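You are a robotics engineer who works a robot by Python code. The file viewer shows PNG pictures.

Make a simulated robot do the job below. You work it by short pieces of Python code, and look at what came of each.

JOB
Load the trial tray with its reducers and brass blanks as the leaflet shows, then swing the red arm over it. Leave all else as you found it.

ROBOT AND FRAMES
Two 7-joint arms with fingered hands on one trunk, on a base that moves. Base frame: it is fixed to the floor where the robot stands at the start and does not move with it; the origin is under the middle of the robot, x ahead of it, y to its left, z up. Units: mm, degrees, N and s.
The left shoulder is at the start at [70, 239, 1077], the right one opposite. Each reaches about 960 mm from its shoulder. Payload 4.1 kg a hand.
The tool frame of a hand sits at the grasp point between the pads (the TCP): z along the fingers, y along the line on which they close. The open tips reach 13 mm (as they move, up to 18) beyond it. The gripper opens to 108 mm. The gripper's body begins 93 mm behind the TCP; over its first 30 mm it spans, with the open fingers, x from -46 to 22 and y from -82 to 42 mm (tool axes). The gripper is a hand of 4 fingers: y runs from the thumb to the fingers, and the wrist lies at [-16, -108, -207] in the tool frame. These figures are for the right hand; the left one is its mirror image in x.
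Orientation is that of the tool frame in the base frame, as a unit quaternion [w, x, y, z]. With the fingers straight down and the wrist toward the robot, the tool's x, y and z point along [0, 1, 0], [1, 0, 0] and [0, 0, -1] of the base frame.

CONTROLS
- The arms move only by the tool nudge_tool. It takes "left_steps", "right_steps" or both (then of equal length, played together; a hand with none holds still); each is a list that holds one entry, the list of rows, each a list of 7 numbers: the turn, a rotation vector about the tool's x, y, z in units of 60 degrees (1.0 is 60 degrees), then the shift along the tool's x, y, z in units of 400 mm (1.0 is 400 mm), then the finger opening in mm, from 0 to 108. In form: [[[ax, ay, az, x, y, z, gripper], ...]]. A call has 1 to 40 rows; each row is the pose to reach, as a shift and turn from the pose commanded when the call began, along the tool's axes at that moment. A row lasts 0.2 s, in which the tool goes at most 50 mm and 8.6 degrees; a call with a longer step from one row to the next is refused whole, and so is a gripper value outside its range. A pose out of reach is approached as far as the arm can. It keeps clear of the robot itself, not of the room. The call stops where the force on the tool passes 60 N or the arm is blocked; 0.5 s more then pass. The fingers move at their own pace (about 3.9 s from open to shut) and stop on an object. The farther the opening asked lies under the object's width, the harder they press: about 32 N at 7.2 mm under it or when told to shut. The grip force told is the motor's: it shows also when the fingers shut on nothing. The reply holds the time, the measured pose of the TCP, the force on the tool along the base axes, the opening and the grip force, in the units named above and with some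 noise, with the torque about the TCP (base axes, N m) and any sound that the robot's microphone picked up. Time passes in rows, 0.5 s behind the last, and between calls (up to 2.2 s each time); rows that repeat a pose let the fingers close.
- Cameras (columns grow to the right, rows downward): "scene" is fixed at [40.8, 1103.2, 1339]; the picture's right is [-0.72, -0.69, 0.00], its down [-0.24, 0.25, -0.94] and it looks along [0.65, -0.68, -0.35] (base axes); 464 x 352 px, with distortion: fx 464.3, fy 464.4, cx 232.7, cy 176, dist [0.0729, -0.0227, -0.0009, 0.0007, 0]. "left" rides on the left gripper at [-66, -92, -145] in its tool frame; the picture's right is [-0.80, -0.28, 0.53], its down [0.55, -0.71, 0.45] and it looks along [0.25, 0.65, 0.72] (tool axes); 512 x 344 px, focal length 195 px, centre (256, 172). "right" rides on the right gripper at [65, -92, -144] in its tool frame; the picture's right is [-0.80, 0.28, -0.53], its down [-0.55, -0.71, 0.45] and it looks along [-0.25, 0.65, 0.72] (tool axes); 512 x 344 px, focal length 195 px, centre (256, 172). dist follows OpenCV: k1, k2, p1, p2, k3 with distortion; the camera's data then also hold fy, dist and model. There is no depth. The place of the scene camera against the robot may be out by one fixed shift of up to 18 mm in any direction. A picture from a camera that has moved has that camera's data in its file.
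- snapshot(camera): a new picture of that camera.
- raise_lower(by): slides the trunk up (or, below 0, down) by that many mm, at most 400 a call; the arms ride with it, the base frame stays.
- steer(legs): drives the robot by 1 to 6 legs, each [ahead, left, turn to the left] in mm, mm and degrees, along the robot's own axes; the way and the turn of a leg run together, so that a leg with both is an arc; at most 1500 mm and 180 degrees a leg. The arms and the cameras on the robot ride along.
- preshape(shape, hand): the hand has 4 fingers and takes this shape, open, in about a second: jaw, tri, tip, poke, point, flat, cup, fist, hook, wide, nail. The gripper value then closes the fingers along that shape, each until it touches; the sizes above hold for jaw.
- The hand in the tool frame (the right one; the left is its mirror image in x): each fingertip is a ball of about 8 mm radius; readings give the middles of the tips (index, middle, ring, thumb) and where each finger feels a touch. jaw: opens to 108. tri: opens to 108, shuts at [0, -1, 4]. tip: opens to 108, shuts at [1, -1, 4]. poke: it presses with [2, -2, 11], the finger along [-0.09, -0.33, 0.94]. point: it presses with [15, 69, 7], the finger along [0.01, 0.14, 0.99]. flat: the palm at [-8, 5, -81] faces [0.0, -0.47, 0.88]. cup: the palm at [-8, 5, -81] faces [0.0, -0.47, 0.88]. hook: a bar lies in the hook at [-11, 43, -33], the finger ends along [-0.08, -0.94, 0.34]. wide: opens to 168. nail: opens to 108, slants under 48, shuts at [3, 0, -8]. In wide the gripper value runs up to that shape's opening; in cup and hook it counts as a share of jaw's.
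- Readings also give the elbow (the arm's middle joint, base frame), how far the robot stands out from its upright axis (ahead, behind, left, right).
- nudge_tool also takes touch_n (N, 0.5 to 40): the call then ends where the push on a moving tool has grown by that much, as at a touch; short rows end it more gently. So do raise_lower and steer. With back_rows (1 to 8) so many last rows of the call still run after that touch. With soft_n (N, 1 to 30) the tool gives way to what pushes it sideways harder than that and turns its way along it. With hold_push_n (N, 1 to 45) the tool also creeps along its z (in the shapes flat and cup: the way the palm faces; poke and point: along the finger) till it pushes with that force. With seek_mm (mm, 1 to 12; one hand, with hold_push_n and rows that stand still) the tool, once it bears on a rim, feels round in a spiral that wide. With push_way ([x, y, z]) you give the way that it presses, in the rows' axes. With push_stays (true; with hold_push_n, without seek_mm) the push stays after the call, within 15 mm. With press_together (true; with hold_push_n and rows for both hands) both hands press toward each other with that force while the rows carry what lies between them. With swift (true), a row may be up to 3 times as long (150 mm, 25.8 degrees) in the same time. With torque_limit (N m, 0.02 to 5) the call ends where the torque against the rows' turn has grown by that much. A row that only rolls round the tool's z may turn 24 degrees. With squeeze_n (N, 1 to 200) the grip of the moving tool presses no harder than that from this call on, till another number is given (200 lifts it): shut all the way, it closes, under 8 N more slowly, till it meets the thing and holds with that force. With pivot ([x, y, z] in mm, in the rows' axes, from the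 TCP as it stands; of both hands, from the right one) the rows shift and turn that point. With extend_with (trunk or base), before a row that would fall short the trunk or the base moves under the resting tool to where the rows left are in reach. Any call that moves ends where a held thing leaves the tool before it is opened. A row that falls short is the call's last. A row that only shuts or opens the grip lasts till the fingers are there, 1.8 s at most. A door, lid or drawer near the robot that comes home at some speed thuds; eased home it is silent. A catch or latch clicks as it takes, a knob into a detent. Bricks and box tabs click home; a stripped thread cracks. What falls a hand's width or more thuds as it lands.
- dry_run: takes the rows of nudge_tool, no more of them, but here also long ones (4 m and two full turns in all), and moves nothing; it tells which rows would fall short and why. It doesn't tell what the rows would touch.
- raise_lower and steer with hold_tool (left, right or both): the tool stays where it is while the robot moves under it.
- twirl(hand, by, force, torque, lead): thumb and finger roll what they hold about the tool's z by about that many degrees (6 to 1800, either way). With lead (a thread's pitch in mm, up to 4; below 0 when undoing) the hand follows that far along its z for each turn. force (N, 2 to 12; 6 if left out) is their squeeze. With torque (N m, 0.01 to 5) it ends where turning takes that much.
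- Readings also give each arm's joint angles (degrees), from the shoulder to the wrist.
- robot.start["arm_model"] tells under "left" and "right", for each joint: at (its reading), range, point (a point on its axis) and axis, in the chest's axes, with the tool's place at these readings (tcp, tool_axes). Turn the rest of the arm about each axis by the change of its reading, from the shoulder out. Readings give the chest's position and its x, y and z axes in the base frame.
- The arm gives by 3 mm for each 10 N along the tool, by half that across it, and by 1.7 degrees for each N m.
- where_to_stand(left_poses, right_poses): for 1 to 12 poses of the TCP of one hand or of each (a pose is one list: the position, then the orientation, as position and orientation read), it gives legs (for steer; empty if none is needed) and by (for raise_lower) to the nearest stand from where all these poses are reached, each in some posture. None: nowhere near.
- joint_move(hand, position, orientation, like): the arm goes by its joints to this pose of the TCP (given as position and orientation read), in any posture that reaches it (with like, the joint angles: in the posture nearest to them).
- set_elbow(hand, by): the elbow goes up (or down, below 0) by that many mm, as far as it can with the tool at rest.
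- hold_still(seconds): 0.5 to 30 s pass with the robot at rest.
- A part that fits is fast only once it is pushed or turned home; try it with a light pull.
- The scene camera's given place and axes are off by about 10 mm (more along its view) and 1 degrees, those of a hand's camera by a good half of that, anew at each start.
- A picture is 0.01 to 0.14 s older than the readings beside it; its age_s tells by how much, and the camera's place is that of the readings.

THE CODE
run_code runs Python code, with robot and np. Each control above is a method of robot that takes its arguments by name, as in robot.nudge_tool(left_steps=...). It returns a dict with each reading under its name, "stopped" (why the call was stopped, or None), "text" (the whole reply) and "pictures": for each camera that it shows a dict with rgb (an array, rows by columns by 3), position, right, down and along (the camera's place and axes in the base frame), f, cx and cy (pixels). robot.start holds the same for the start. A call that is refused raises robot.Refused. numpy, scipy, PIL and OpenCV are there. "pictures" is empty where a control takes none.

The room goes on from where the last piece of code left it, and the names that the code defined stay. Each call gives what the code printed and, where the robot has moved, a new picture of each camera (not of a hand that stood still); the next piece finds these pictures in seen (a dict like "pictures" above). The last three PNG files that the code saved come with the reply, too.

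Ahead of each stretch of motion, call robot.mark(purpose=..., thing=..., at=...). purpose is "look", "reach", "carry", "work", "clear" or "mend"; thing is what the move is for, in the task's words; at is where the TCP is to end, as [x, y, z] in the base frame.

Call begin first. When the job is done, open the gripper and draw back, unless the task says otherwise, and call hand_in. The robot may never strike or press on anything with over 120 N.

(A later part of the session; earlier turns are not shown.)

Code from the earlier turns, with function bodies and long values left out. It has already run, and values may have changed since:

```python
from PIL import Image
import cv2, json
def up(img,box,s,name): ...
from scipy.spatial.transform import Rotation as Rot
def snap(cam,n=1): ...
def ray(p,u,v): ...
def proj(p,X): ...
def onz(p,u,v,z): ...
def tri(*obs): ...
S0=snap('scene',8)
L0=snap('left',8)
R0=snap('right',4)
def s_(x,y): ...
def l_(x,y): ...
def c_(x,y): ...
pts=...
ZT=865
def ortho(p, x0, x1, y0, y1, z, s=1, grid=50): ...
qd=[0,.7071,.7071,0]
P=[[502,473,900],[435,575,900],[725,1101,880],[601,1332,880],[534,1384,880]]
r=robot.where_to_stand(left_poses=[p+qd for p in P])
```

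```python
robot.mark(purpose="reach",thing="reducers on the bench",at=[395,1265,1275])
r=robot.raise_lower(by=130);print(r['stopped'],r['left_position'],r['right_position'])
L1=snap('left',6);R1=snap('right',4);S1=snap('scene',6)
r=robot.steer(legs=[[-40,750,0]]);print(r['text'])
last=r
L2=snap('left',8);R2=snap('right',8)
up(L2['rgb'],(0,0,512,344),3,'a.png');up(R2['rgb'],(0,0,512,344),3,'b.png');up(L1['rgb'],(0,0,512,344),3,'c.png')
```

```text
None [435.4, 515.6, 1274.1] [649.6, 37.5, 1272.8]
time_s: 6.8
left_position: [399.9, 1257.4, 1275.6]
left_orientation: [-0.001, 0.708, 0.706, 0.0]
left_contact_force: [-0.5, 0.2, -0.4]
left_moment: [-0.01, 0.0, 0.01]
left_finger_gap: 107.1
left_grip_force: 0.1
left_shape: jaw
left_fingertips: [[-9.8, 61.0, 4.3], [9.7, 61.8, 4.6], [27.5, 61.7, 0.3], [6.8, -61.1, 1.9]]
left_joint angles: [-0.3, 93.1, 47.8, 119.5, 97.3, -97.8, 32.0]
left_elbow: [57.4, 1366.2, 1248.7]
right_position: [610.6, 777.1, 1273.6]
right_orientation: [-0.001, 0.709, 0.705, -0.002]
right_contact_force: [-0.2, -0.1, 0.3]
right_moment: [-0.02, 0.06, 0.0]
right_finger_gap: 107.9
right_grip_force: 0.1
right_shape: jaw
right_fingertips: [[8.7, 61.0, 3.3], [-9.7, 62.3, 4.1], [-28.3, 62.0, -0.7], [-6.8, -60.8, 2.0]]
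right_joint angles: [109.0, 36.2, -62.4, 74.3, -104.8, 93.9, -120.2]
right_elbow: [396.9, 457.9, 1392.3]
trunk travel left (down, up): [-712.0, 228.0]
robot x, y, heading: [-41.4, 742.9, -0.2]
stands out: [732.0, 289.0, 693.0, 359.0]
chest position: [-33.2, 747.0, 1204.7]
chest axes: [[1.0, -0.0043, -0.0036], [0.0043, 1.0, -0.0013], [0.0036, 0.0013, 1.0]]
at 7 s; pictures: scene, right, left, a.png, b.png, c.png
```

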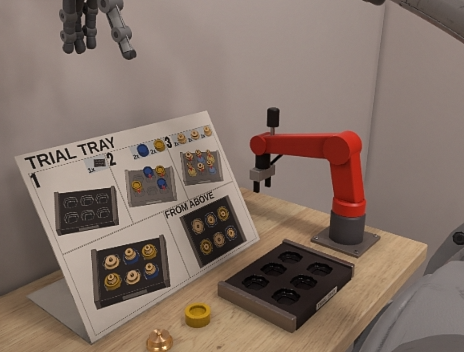

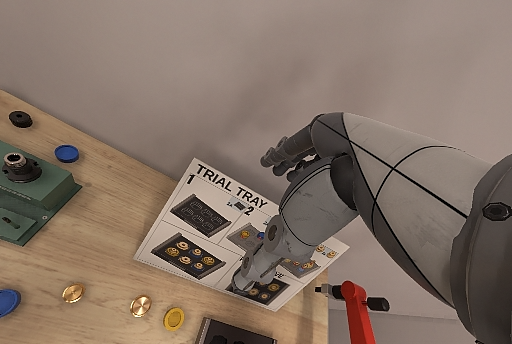

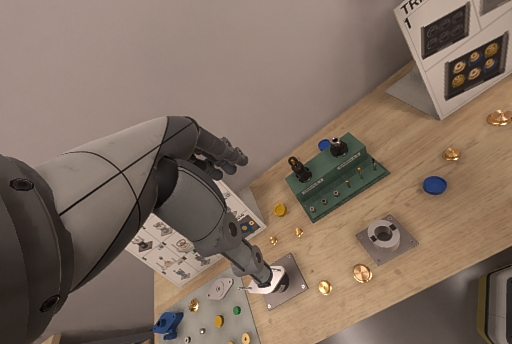

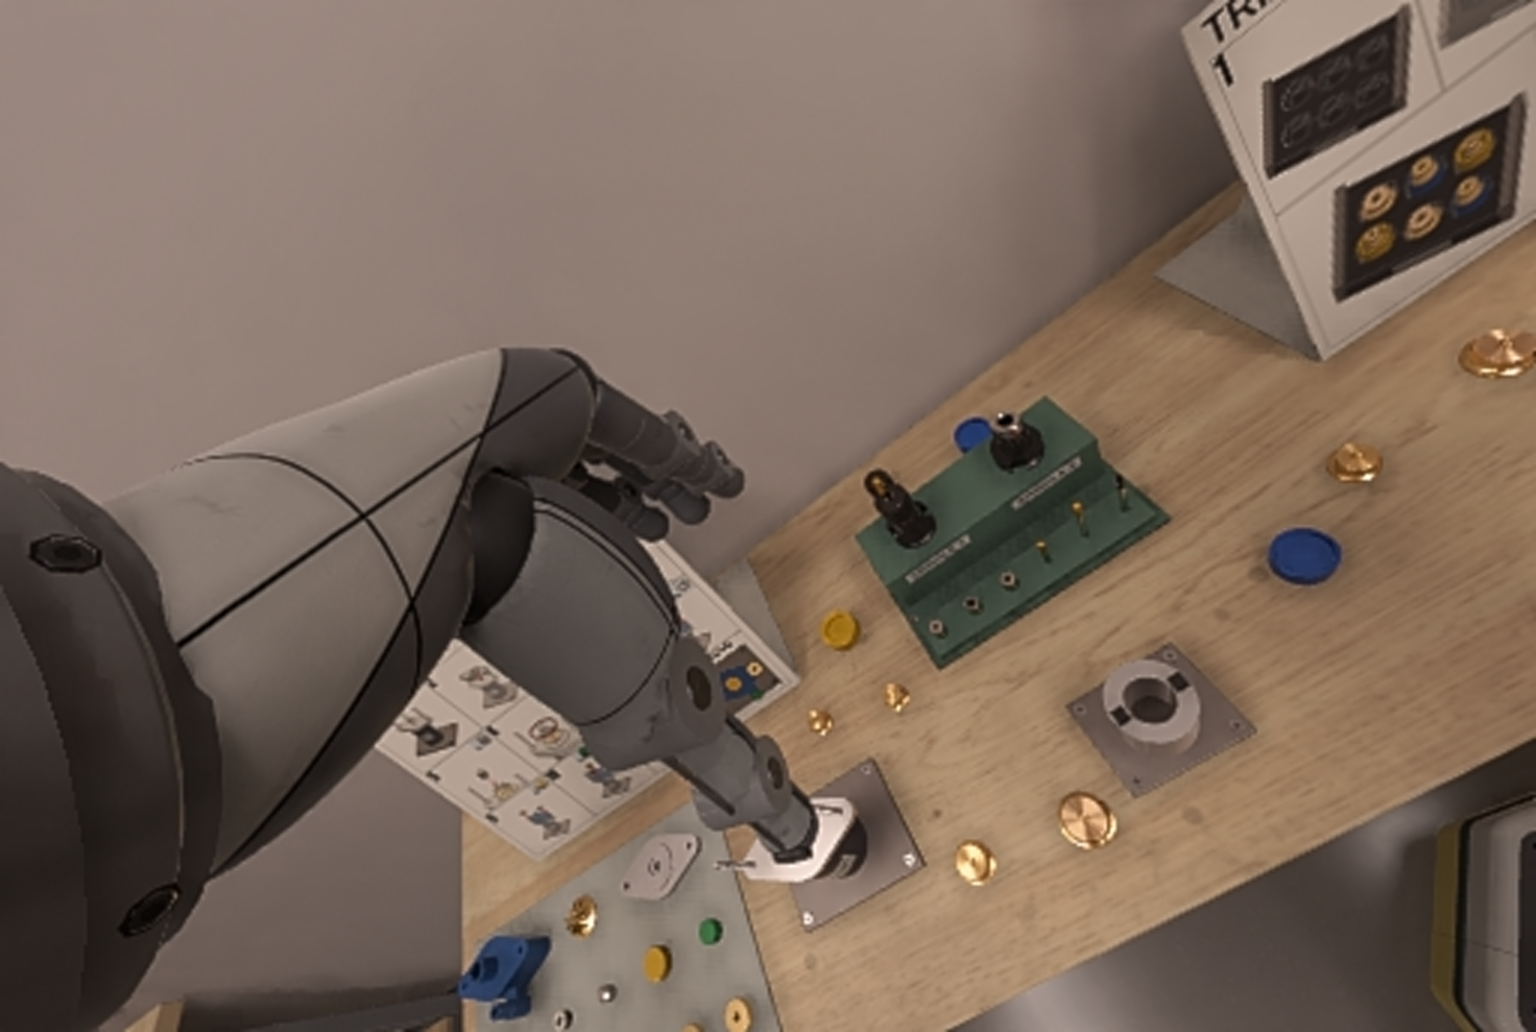

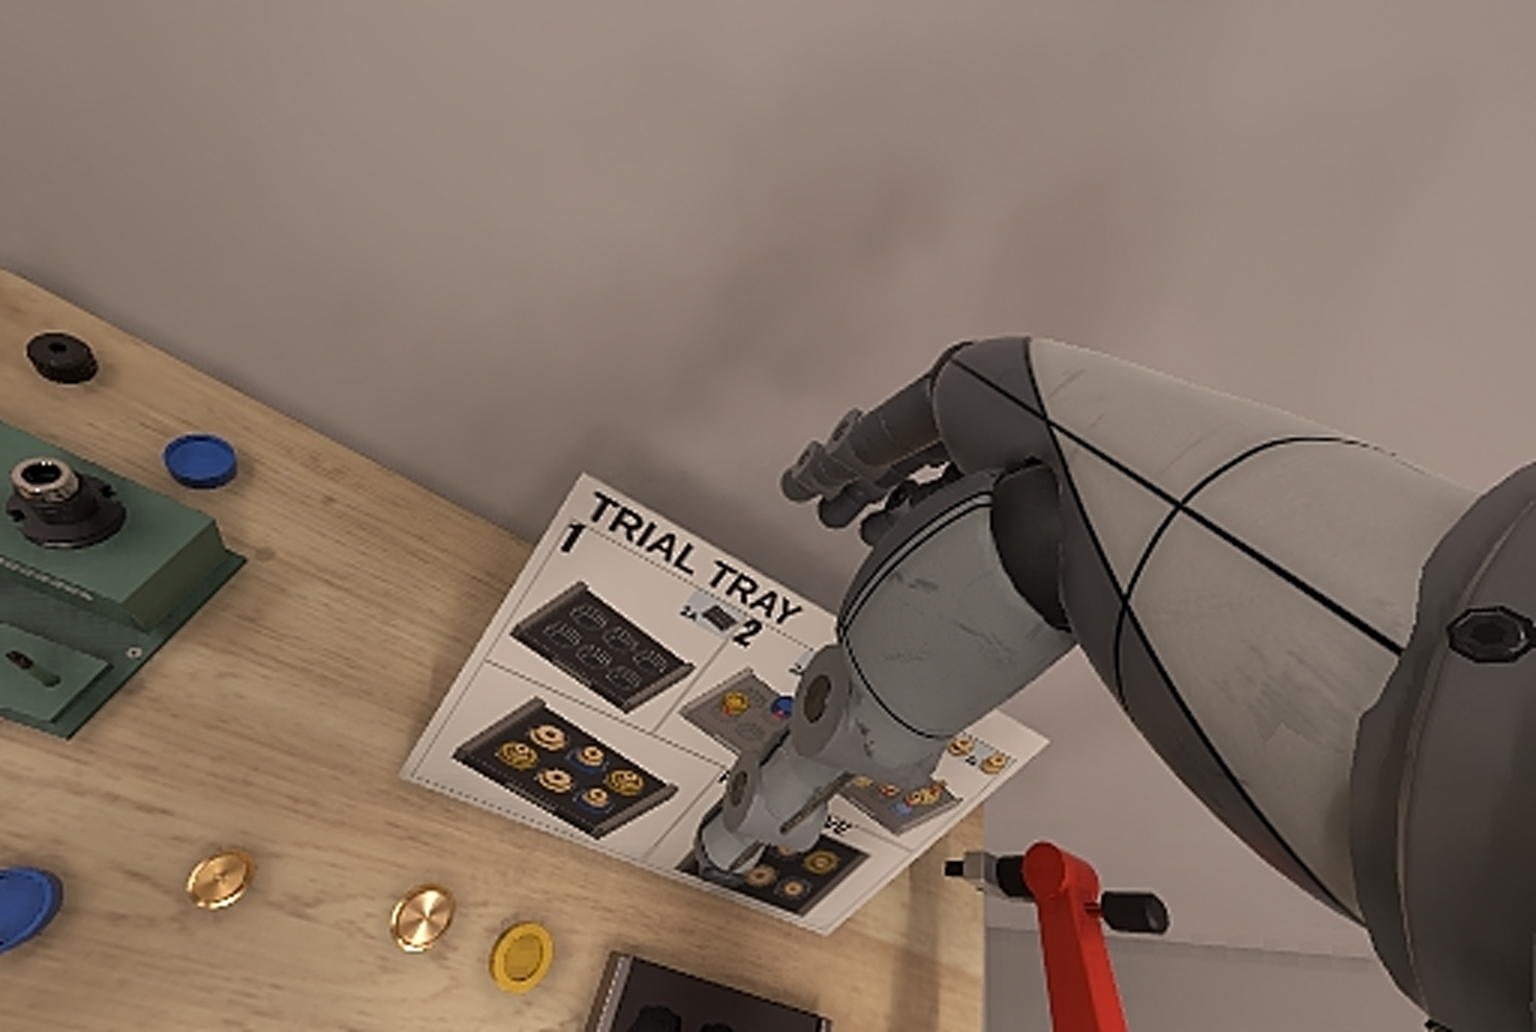

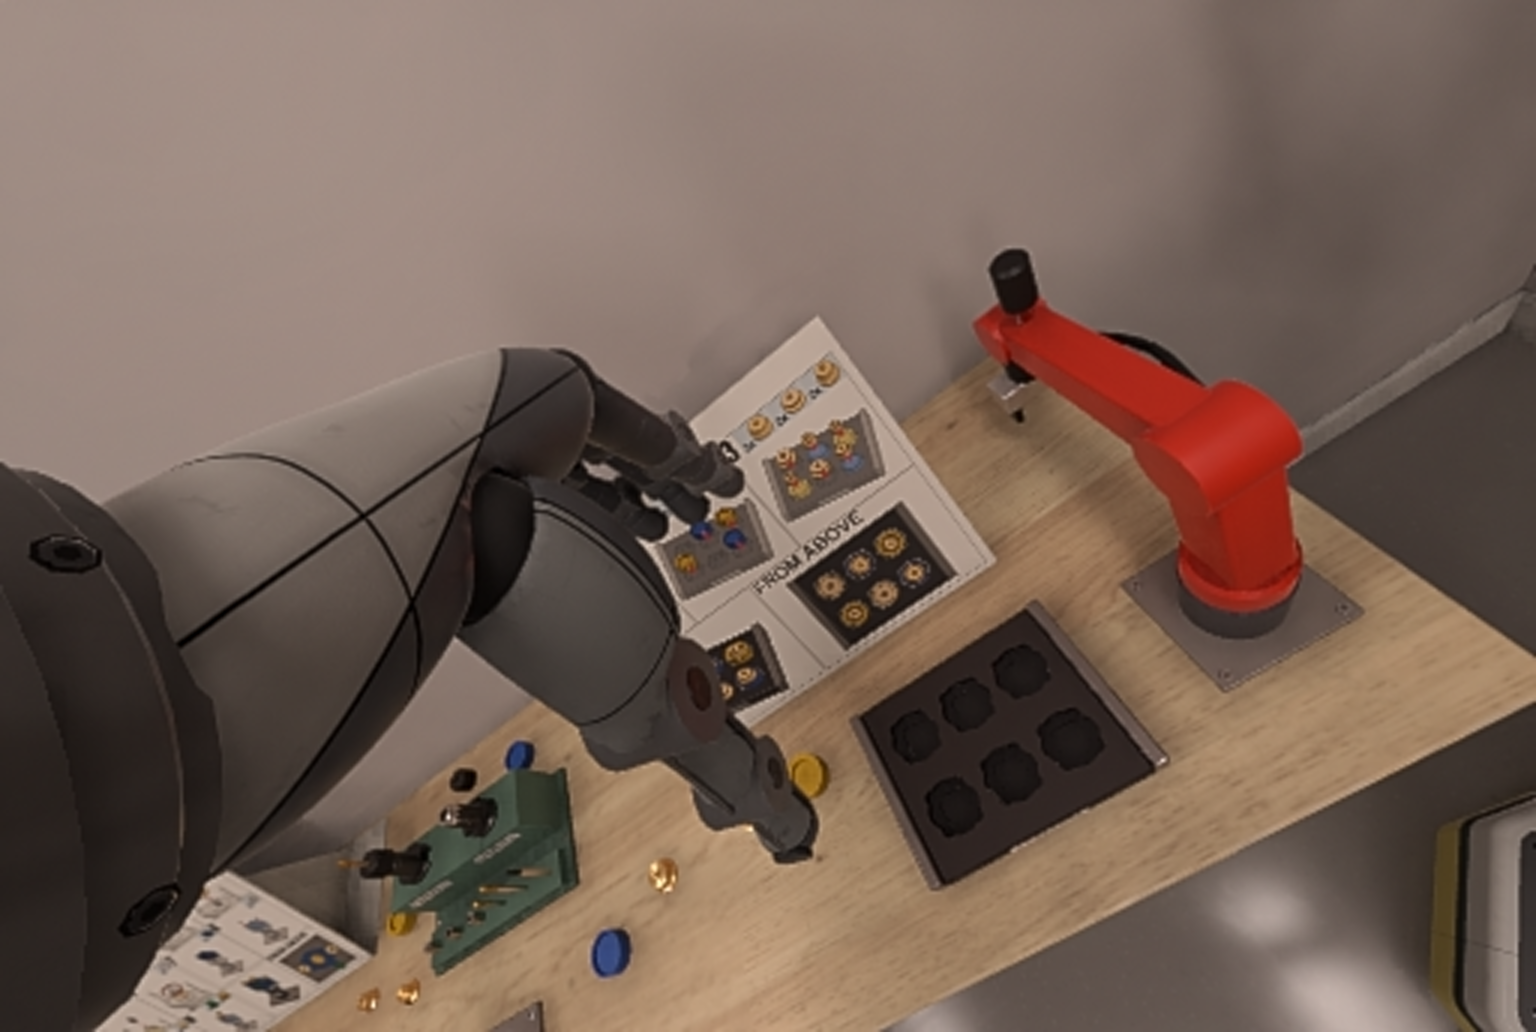

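```python
Image.fromarray(ortho(L2,280,820,700,1520,ZT+5,2,50)).save('a.png')
Image.fromarray(ortho(R2,420,820,560,1240,ZT+15,2,50)).save('b.png')
def crops(items,h,s,name,cols=6):
    ts=[]
    for p,u,v in items:
        u=int(round(u));v=int(round(v))
        im=np.pad(p['rgb'],((h,h),(h,h),(0,0)))[v:v+2*h,u:u+2*h]
        t=cv2.resize(im,None,fx=s,fy=s,interpolation=cv2.INTER_CUBIC)
        cv2.putText(t,f"{u-h},{v-h}",(2,12),0,.45,(255,255,255),1);ts.append(t)
    while len(ts)%cols: ts.append(np.zeros_like(ts[0]))
    Image.fromarray(np.vstack([np.hstack(ts[i:i+cols]) for i in range(0,len(ts),cols)])).save(name)
crops([(L2,273,240),(L2,298,232),(L2,325,287),(L2,451,154),(L2,362,273),(L2,498,118),(L2,280,210),(L2,434,185),(L2,324,145),(R2,73,293),(R2,140,306),(R2,173,319),(R2,66,153),(S0,159,340),(S0,197,315)],16,10,'c.png',5)
```

```text
at 7 s; pictures: a.png, b.png, c.png
```

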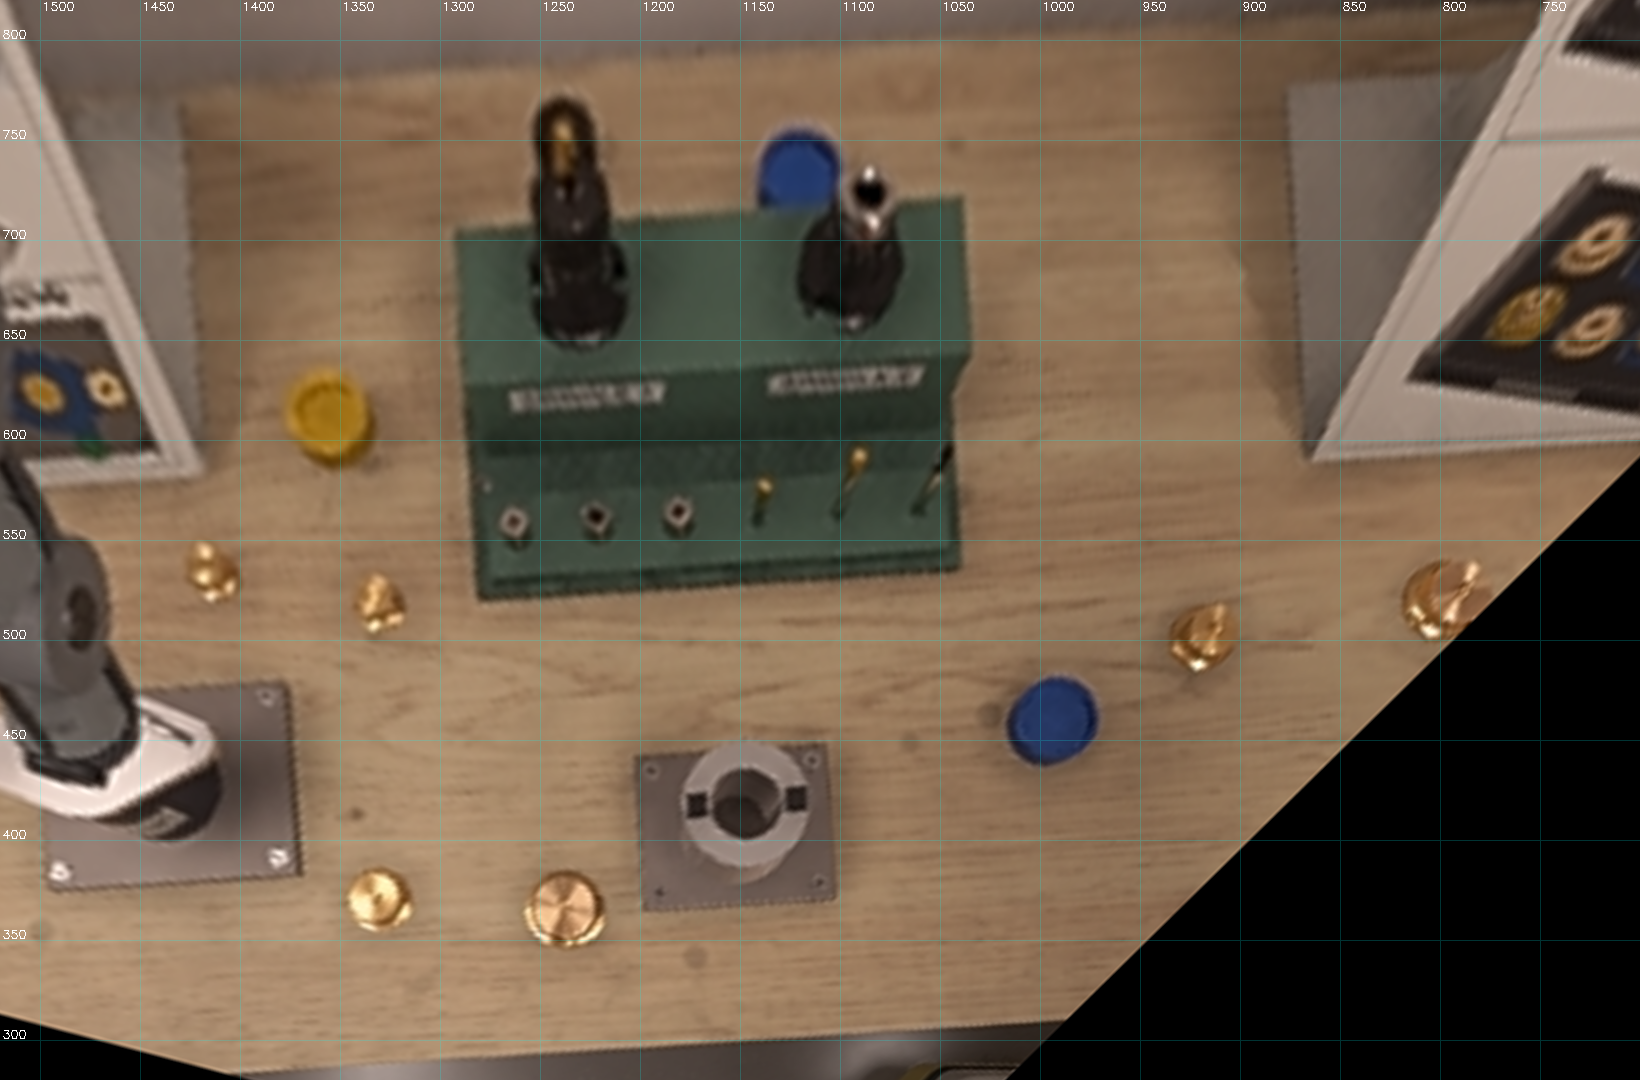

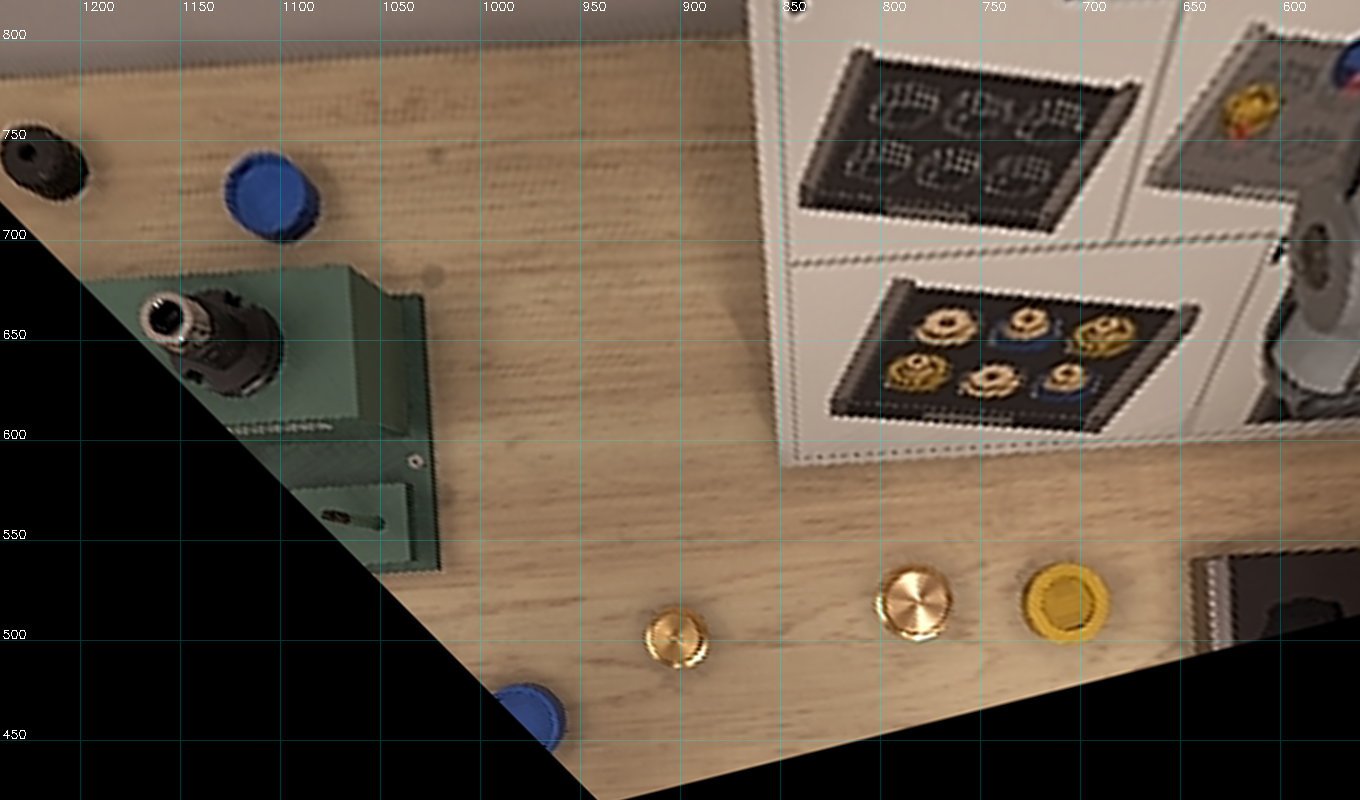

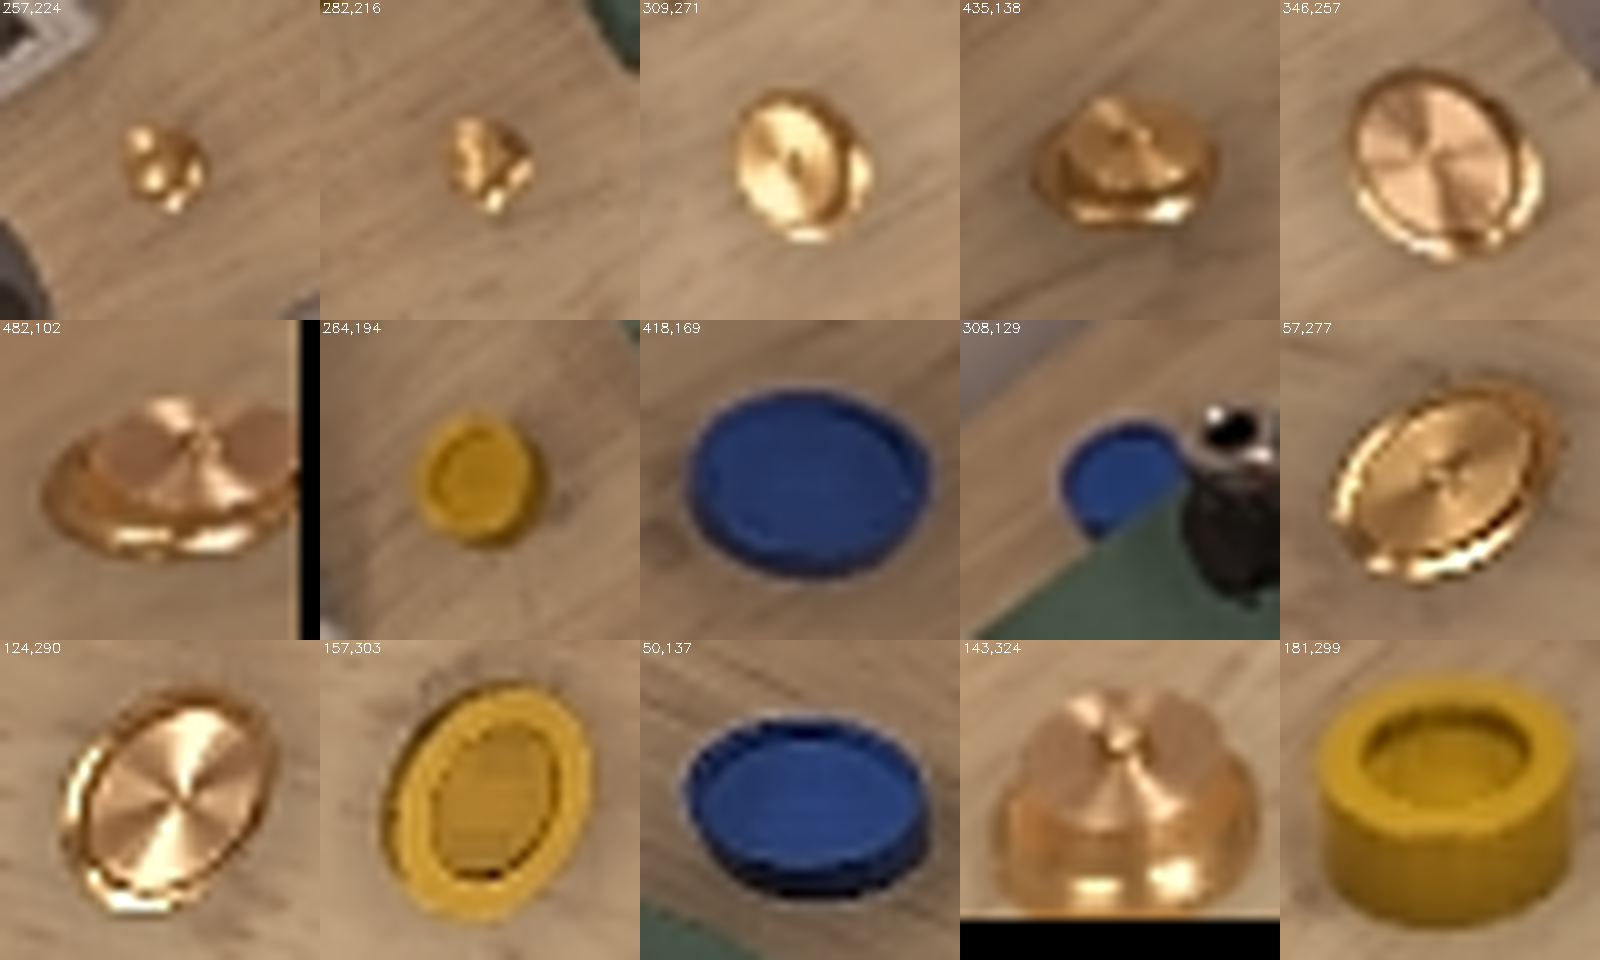

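```python
ps=[robot.snapshot(camera='left') for i in range(6)]
print(ps[0].keys())
for r in ps: print(r['pictures']['left']['position'],r['pictures']['left']['along'])
def hp(im):
    g=cv2.cvtColor(im,cv2.COLOR_RGB2GRAY).astype(np.float32)
    return np.clip(128+6*(cv2.GaussianBlur(g,(0,0),1.2)-cv2.GaussianBlur(g,(0,0),10)),0,255).astype(np.uint8)
Image.fromarray(np.vstack([hp(ortho(p,280,860,180,1500,ZT,1,0)) for p in (L0,L1)])).save('a.png')
Image.fromarray(np.vstack([hp(ortho(p,280,860,180,1500,ZT,1,0)) for p in (L2,R2)])).save('b.png')
S2=snap('scene',8)
Image.fromarray(np.vstack([hp(ortho(p,280,860,180,1500,ZT,1,0)) for p in (S2,R1)])).save('c.png')
```

```text
dict_keys(['stopped', 'text', 'taken', 'pictures'])
[ 308.  1192.3 1421.4] [ 0.6485  0.2459 -0.7203]
[ 308.  1192.3 1421.4] [ 0.6485  0.2459 -0.7203]
[ 308.  1192.3 1421.4] [ 0.6485  0.2459 -0.7203]
[ 308.  1192.3 1421.4] [ 0.6485  0.2459 -0.7203]
[ 308.  1192.3 1421.4] [ 0.6485  0.2459 -0.7203]
[ 308.  1192.3 1421.4] [ 0.6485  0.2459 -0.7203]
at 7 s; pictures: a.png, b.png, c.png
```

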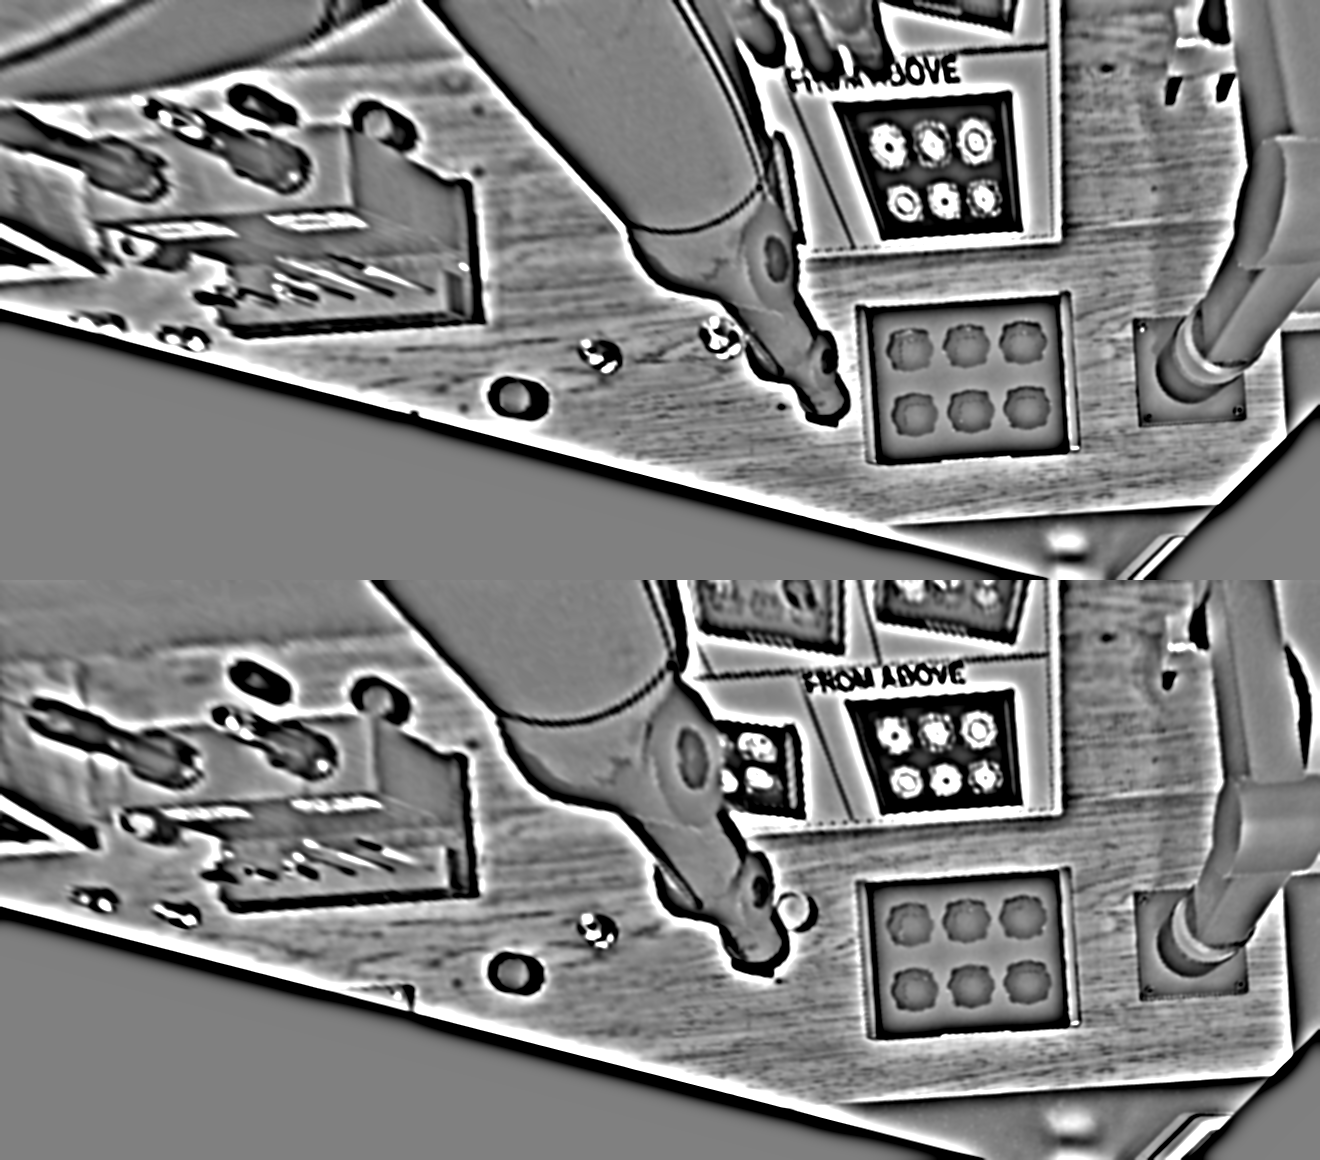

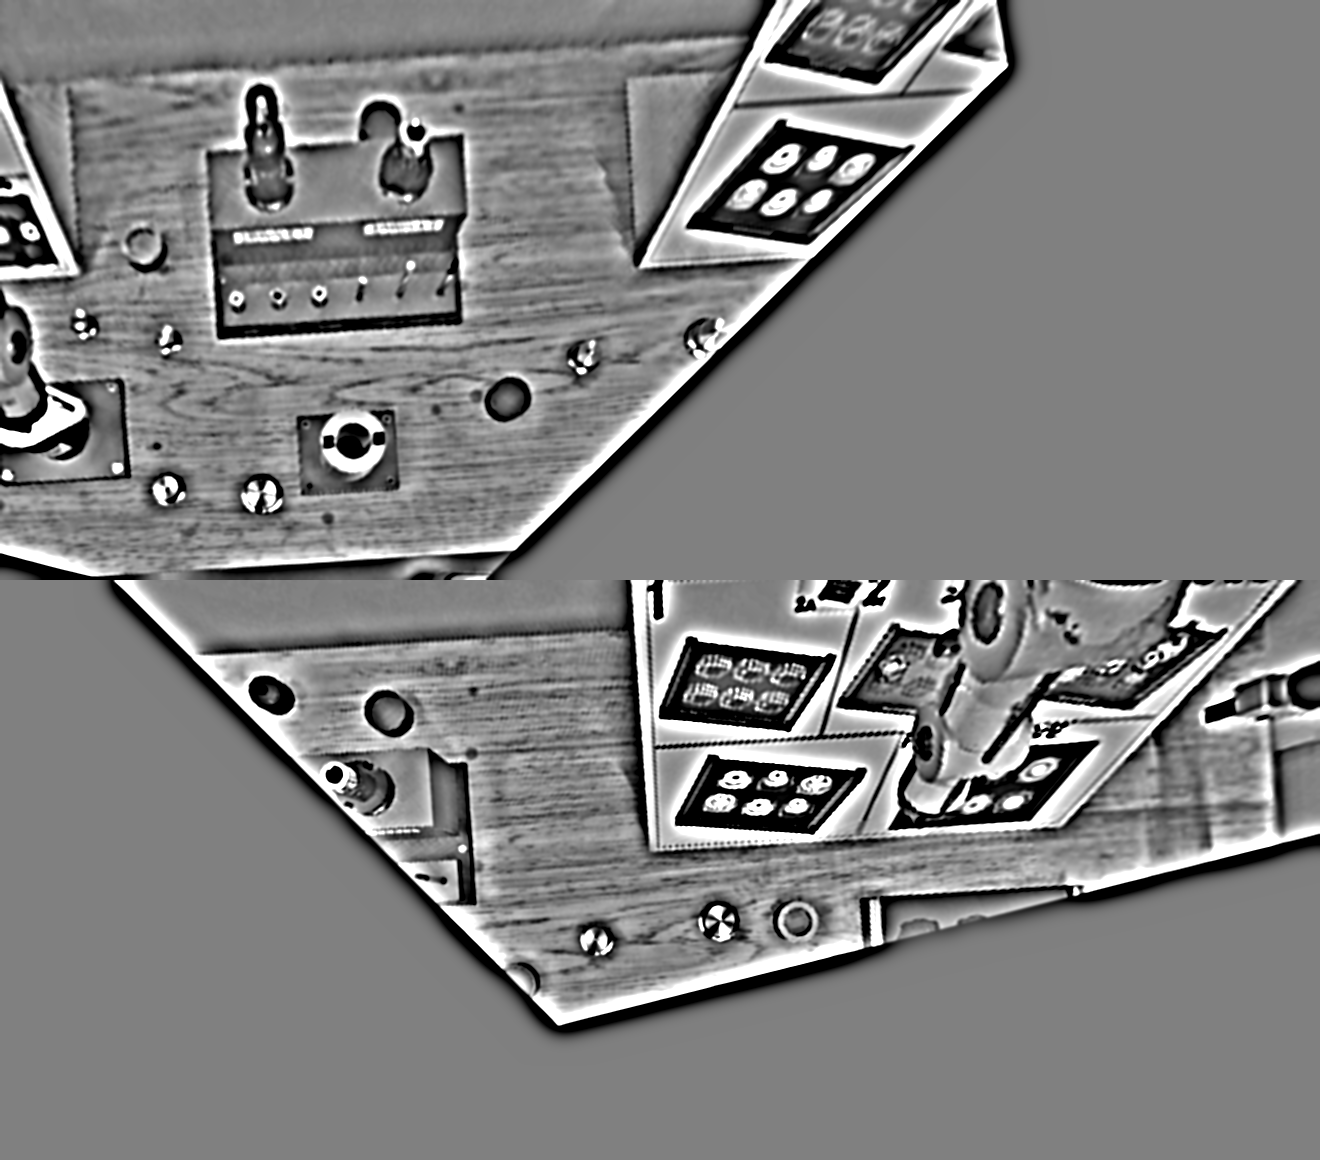

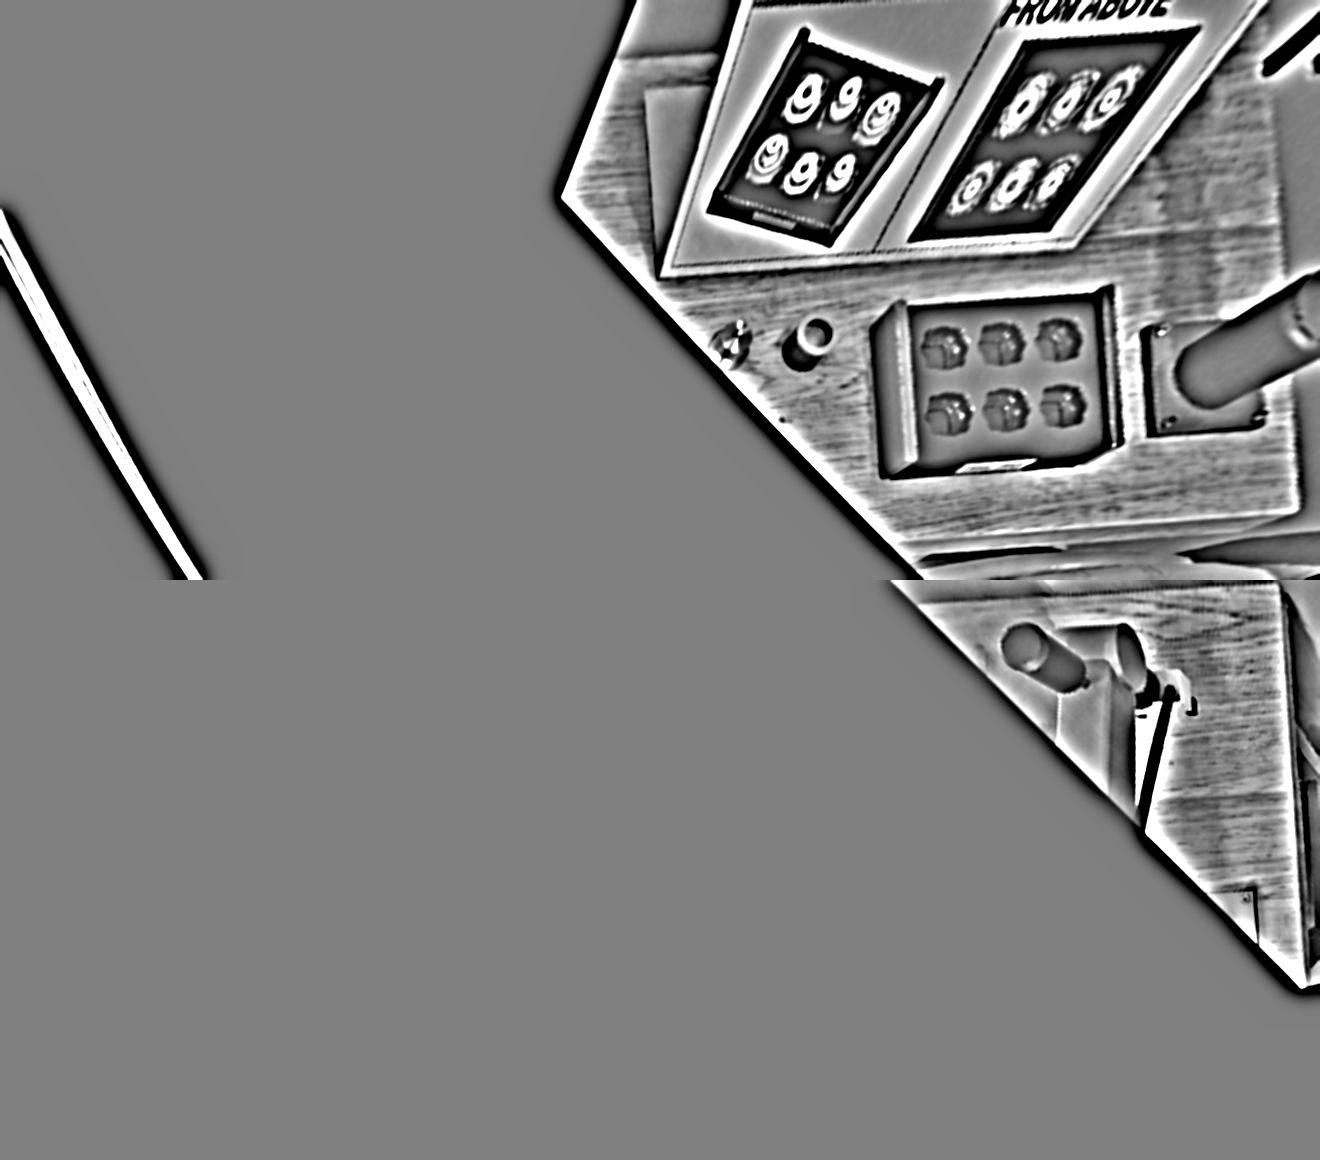

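```python
from scipy.optimize import least_squares
V={}
def addv(n,p,cam,stand): p=dict(p);p['cam']=cam;p['stand']=stand;p['name']=n;V[n]=p;return p
for n,p,c,s in [('S0',S0,'scene',0),('L0',L0,'left',0),('L1',L1,'left',0),('L2',L2,'left',1),('R0',R0,'right',0),('R1',R1,'right',0),('R2',R2,'right',1)]: addv(n,p,c,s)
def o_(n,c,r):
    return (n,)+tuple(proj(V[n],[860-(r%580)-.5,1500-c-.5,865])[0])
def u3(n,x,y): return (n,(x+.5)/3-.5,(y+.5)/3-.5)
def sa(x,y): return ('S0',(x+.5)/4-.5,100+(y+.5)/4-.5)
OB={k:[('S0',)+s_(*a)[1:],('L0',)+l_(*b)[1:]] for k,(a,b) in pts.items() if not k.startswith('rail') and k!='handle base'}
for k,a in {'screw far-left':(1137,586),'screw near-left':(1226,675),'screw near-right':(1343,609),'p far right':(1021,671),'p far mid':(967,704),'p far left':(916,736),'p near right':(1073,738),'p near mid':(1011,773),'p near left':(953,807),'leaflet br':(996,560),'leaflet tr':(818,316),'knot':(818,858)}.items(): OB[k].append(u3('L1',*a))
OB['leaflet br'].append(u3('R2',829,935));OB['leaflet tr'].append(u3('R2',1050,741))
OB['leaflet bl']=[sa(369,972),u3('L2',1324,360),u3('R2',401,777)]
OB['leaflet tl']=[sa(60,227),u3('L2',1183,30),u3('R2',584,473)]
OB['knot2']=[o_('L0',477,110),o_('L2',458,107),o_('R2',473,691)]
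OB['knot3']=[o_('L0',478,172),o_('L1',470,744),o_('R2',471,752)]
OB['knot4']=[o_('L0',463,408),o_('L1',457,983),o_('L2',436,410)]
OB['knot5']=[o_('L0',1107,68),o_('L1',1108,637)]
OB['rscrew']=[o_('L0',463,267),o_('R2',462,848)]
OB['knotrack']=[o_('L0',485,323),o_('L1',480,896),o_('L2',462,323),o_('R2',476,904)]
OB['knotrack2']=[o_('L0',232,338),o_('L1',229,912),o_('L2',218,339)]
CAL={'scene':np.zeros(6),'left':np.zeros(6),'right':np.zeros(6)};ST={0:np.zeros(3),1:np.zeros(3)}
def cal(p,C=None,S=None):
    C=C or CAL; S=S or ST
    c=C[p['cam']];R=np.stack([p['right'],p['down'],p['along']],1)
    U,_,W=np.linalg.svd(R);R=U@W
    q=dict(p);pos=p['position']+R@c[3:];R=R@Rot.from_rotvec(np.radians(c[:3])).as_matrix()
    if p['cam']!='scene':
        s=S[p['stand']];Z=Rot.from_euler('z',s[2],degrees=True).as_matrix();pos=Z@pos+[s[0],s[1],0];R=Z@R
    q['position']=pos;q['right'],q['down'],q['along']=R.T;return q
def ba(OB):
    ks=list(OB);X0=np.array([tri(*[(cal(V[n]),u,v) for n,u,v in OB[k]])[0] for k in ks])
    def un(x): return {'scene':x[:6],'left':x[6:12],'right':x[12:18]},{0:x[18:21],1:np.zeros(3)},x[21],x[22:].reshape(-1,3)
    def f(x):
        C,S,zt,X=un(x);cv={n:cal(p,C,S) for n,p in V.items()};r=[]
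        for k,Xk in zip(ks,X):
            for n,u,v in OB[k]: r+=list((proj(cv[n],Xk)[0]-[u,v])/.5)
        for k,Xk in zip(ks,X):
            if k.startswith('knot'): r.append((Xk[2]-zt)/.5)
        r+=list(x[:21]/([.7]*3+[10]*3+([.4]*3+[4]*3)*2+[2,2,.15]))
        return np.array(r)
    s=least_squares(f,np.r_[np.zeros(21),865,X0.ravel()],loss='soft_l1')
    C,S,zt,X=un(s.x);sd=np.sqrt(np.diag(np.linalg.inv(s.jac.T@s.jac)))
    i=0
    for k,Xk in zip(ks,X):
        n=2*len(OB[k]);print(k,Xk.round(1),(s.fun[i:i+n]*.5).round(1));i+=n
    print({k:v.round(2) for k,v in C.items()},S,zt,sd[:22].round(2));return C,S,zt,dict(zip(ks,X))
np.set_printoptions(suppress=True,linewidth=160)
res=ba(OB)
```

```text
screw far-left [524.4 348.5 853.4] [-0.1 -0.   0.2 -0.2 -0.2  0.3]
screw near-left [432.5 341.9 855.3] [ 0.   0.  -0.1 -0.4  0.   0.6]
screw near-right [439.5 249.4 854.4] [-0.1  0.  -0.  -0.1  0.1  0.2]
p far right [502.4 470.4 867.3] [ 0.1  0.1 -0.1 -0.3 -0.1  0.2]
p far mid [498.5 525.8 867.4] [ 0.1  0.1 -0.3 -0.3  0.2  0.2]
p far left [494.1 582.3 867.2] [-0.  -0.   0.  -0.3 -0.   0.4]
p near right [438.4 465.4 867.3] [ 0.4  0.1  0.1 -0.4 -0.8  0.2]
p near mid [433.8 521.7 867.8] [ 0.2  0.1 -0.2 -0.4  0.   0.3]
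p near left [429.8 578.3 868.2] [ 0.   0.  -0.2 -0.   0.2  0. ]
leaflet br [612.9 433.3 848.7] [-0.3 -0.2  0.2 -0.5  0.1  0.5 -0.5  0.1]
leaflet tr [ 764.4  444.2 1107.9] [ 0.2  0.1 -0.2 -0.3  0.3  0.6  0.1 -0.3]
knot [441.7 724.4 846.8] [-0.5 -0.3  0.2  0.1  0.4  0.4]
leaflet bl [582.4 850.5 848.4] [ 0.3 -0.1 -0.3  0.2 -0.1 -0. ]
leaflet tl [ 734.3  862.1 1107.7] [-0.4  0.2  0.6 -0.1  0.1 -0.1]
knot2 [ 743.3 1035.7  846.6] [-1.  -0.1  0.3 -0.3 -0.1 -0.1]
knot3 [ 680.8 1036.4  846.7] [-0.9 -0.  -0.1 -0.1  0.1  0.2]
knot4 [ 437.4 1055.4  846.8] [ 0.2  0.2  0.1  0.1 -0.2 -0.3]
knot5 [789.4 386.7 846.8] [-0.2 -0.5  0.2  0.5]
rscrew [ 582.  1043.6  851.9] [ 0.  -0.7 -0.2  0.1]
knotrack [ 525.8 1030.2  846.8] [-0.   0.  -0.1  0.4 -0.1  0.1  0.2  0. ]
knotrack2 [ 507.  1283.2  847.1] [ 1.4 -0.3  0.6  0.2 -0.5  0.6]
{'scene': array([-0.31,  0.2 , -0.49, -9.78,  9.69, -8.48]), 'left': array([-1.62,  1.01,  0.12, -1.29, -4.27, -4.62]), 'right': array([-0.16, -0.91, -0.57, -1.93,  2.02,  2.68])} {0: array([-0.2330448 , -3.02511569,  0.01404585]), 1: array([0., 0., 0.])} 846.8024603134326 [0.43 0.26 0.29 5.32 8.08 4.74 0.21 0.17 0.17 3.45 5.07 4.41 0.32 0.45 0.24 4.18 3.68 4.17 1.88 3.83 0.13 4.97]
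at 7 s; pictures: none, as the robot has not moved
```

```python
CAL,ST,ZT,PT=res
def Ryaw(yaw):
    return Rot.from_euler('z',yaw,degrees=True)*Rot.from_matrix(np.array([[0,1,0],[1,0,0],[0,0,-1.]]))
def q2R(q): return Rot.from_quat([q[1],q[2],q[3],q[0]])
def R2q(R): x,y,z,w=R.as_quat(); return [w,x,y,z]
def pose(h,r=None):
    r=r or last; return np.array(r[h+'_position'],float),q2R(r[h+'_orientation'])
def path(p0,Rs,wps,vmax=46,wmax=7.5,acc=14,blend=60,vend=None):
    # wps: list of (pos, Rot); rounded polyline, eased; returns poses per row
    P=[np.array(p0,float)]+[np.array(w[0],float) for w in wps]
    RR=[Rs]+[w[1] for w in wps]
    k=vmax/wmax
    Q=np.array([np.r_[p,np.degrees((Rs.inv()*R).as_rotvec())*k] for p,R in zip(P,RR)])
    D=[Q[0]]
    for i in range(1,len(Q)-1):
        a,b=Q[i]-Q[i-1],Q[i+1]-Q[i];la,lb=np.linalg.norm(a),np.linalg.norm(b)
        ra=min(blend,la*.5);rb=min(blend,lb*.5)
        A,B=Q[i]-a/la*ra,Q[i]+b/lb*rb
        for t in np.linspace(0,1,21): D.append((1-t)**2*A+2*t*(1-t)*Q[i]+t*t*B)
    D.append(Q[-1]);D=np.array(D);d=np.diff(D,axis=0)
    s=np.r_[0,np.cumsum(np.maximum(np.linalg.norm(d[:,:3],axis=1),np.linalg.norm(d[:,3:],axis=1))+1e-9)]
    L=s[-1];n=1
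    while True:
        i=np.arange(n);v=np.minimum(vmax,np.minimum((i+.6)*acc,(n-i-.6)*acc))
        if v.sum()>=L: break
        n+=1
    ss=np.cumsum(v)*L/v.sum()
    X=np.stack([np.interp(ss,s,D[:,j]) for j in range(6)],1)
    return [(x[:3],Rs*Rot.from_rotvec(np.radians(x[3:]/k))) for x in X]
def torows(p0,Rs,poses,g):
    g=np.broadcast_to(g,len(poses))
    return [[*map(float,np.degrees((Rs.inv()*R).as_rotvec())/60),*map(float,Rs.inv().apply(p-p0)/400),float(gi)] for (p,R),gi in zip(poses,g)]
def rows(h,wps,g,**k):
    p0,Rs=pose(h)
    wps=[(w[0],Ryaw(w[1]) if np.isscalar(w[1]) else w[1]) for w in wps]
    return torows(p0,Rs,path(p0,Rs,wps,**k),g)
LOG=[]
def show(r,h='left'):
    p,R=pose(h,r);M=R.as_matrix()
    print('t',r['time_s'],'stop',r['stopped'],'| p',p,'yaw %.1f'%np.degrees(np.arctan2(M[1,1],M[0,1])),'z',M[:,2].round(3),'| F',r[h+'_contact_force'],'gap',r[h+'_finger_gap'],'grip',r[h+'_grip_force'])
    print('   tips',r[h+'_fingertips'],'j',r[h+'_joint angles'],'elb',r[h+'_elbow'],'chest z',r['chest position'][2])
    for k in r:
        if k not in robot.start: print('   ',k,':',r[k])
def do(left=None,right=None,**k):
    global last
    if left and right:
        n=max(len(left),len(right));left=left+[left[-1]]*(n-len(left));right=right+[right[-1]]*(n-len(right))
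    a={}
    if left:a['left_steps']=[left]
    if right:a['right_steps']=[right]
    last=robot.nudge_tool(**a,**k);LOG.append({k:v for k,v in last.items() if k!='pictures'})
    if left:show(last,'left')
    if right:show(last,'right')
    return last
cL2=cal(V['L2']);cL1=cal(V['L1']);cL0=cal(V['L0']);cR2=cal(V['R2'])
def T3(*o): return tri(*[(cal(V[n]),u,v) for n,u,v in o])
print('y2',onz(cL2,279.3,209.3,ZT+20))
print('holder1 top',T3(u3('L2',878,478),u3('L1',338,862)),'holder2 top',T3(u3('L2',1005,421),u3('L1',449,816),u3('R2',42,474)))
print('block top',T3(u3('L2',1046,397),u3('R2',216,523)),T3(u3('L2',1097,439),u3('R2',125,603)))
print('drill',T3(u3('L2',1119,478),u3('R2',12,657)))
print('blue2',T3(u3('L2',974,435),u3('R2',199,458)))
a=rows('left',[([570,1345,1080],0),([600,1350,950],0)],62)
b=rows('right',[([400,480,1230],10),([300,300,1130],20),([300,270,1030],20)],108)
print(len(a),len(b))
print(robot.dry_run(left_steps=[a])['text']);print(robot.dry_run(right_steps=[b])['text'])
```

```text
y2 [ 592.59421294 1352.27954256  866.80246031]
holder1 top (array([ 619.8, 1221.1, 1018.1]), [0.8, 0.8]) holder2 top (array([ 627.8, 1104.3,  968.3]), [2.6, 2.5, 1.3])
block top (array([ 664.5, 1050.7,  914.8]), [1.2, 1.2]) (array([ 596.4, 1046.1,  915.7]), [0.2, 0.2])
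drill (array([ 548.7, 1057.9,  924. ]), [0.7, 0.7])
blue2 (array([ 715.6, 1118. ,  859.3]), [0.8, 0.8])
13 19
every row is in reach
left fingertips at the last pose, as now bent (base frame): [[659.0, 1340.0, 947.0], [660.0, 1359.0, 947.0], [660.0, 1377.0, 951.0], [537.0, 1356.0, 949.0]]
right hand would fall short: row 15, 16, 17, 18, 19 (row 15: joint 6, 7 at its end (1 is at the shoulder); short by 23.0 mm and 1.0 degrees; another posture of the arm reaches the last pose; with extend_with the robot looks for a place from which the rows are in reach)
right fingertips at the last pose, as now bent (base frame): [[354.0, 300.0, 1027.0], [362.0, 282.0, 1027.0], [368.0, 265.0, 1031.0], [245.0, 243.0, 1028.0]]
at 7 s; pictures: scene
```

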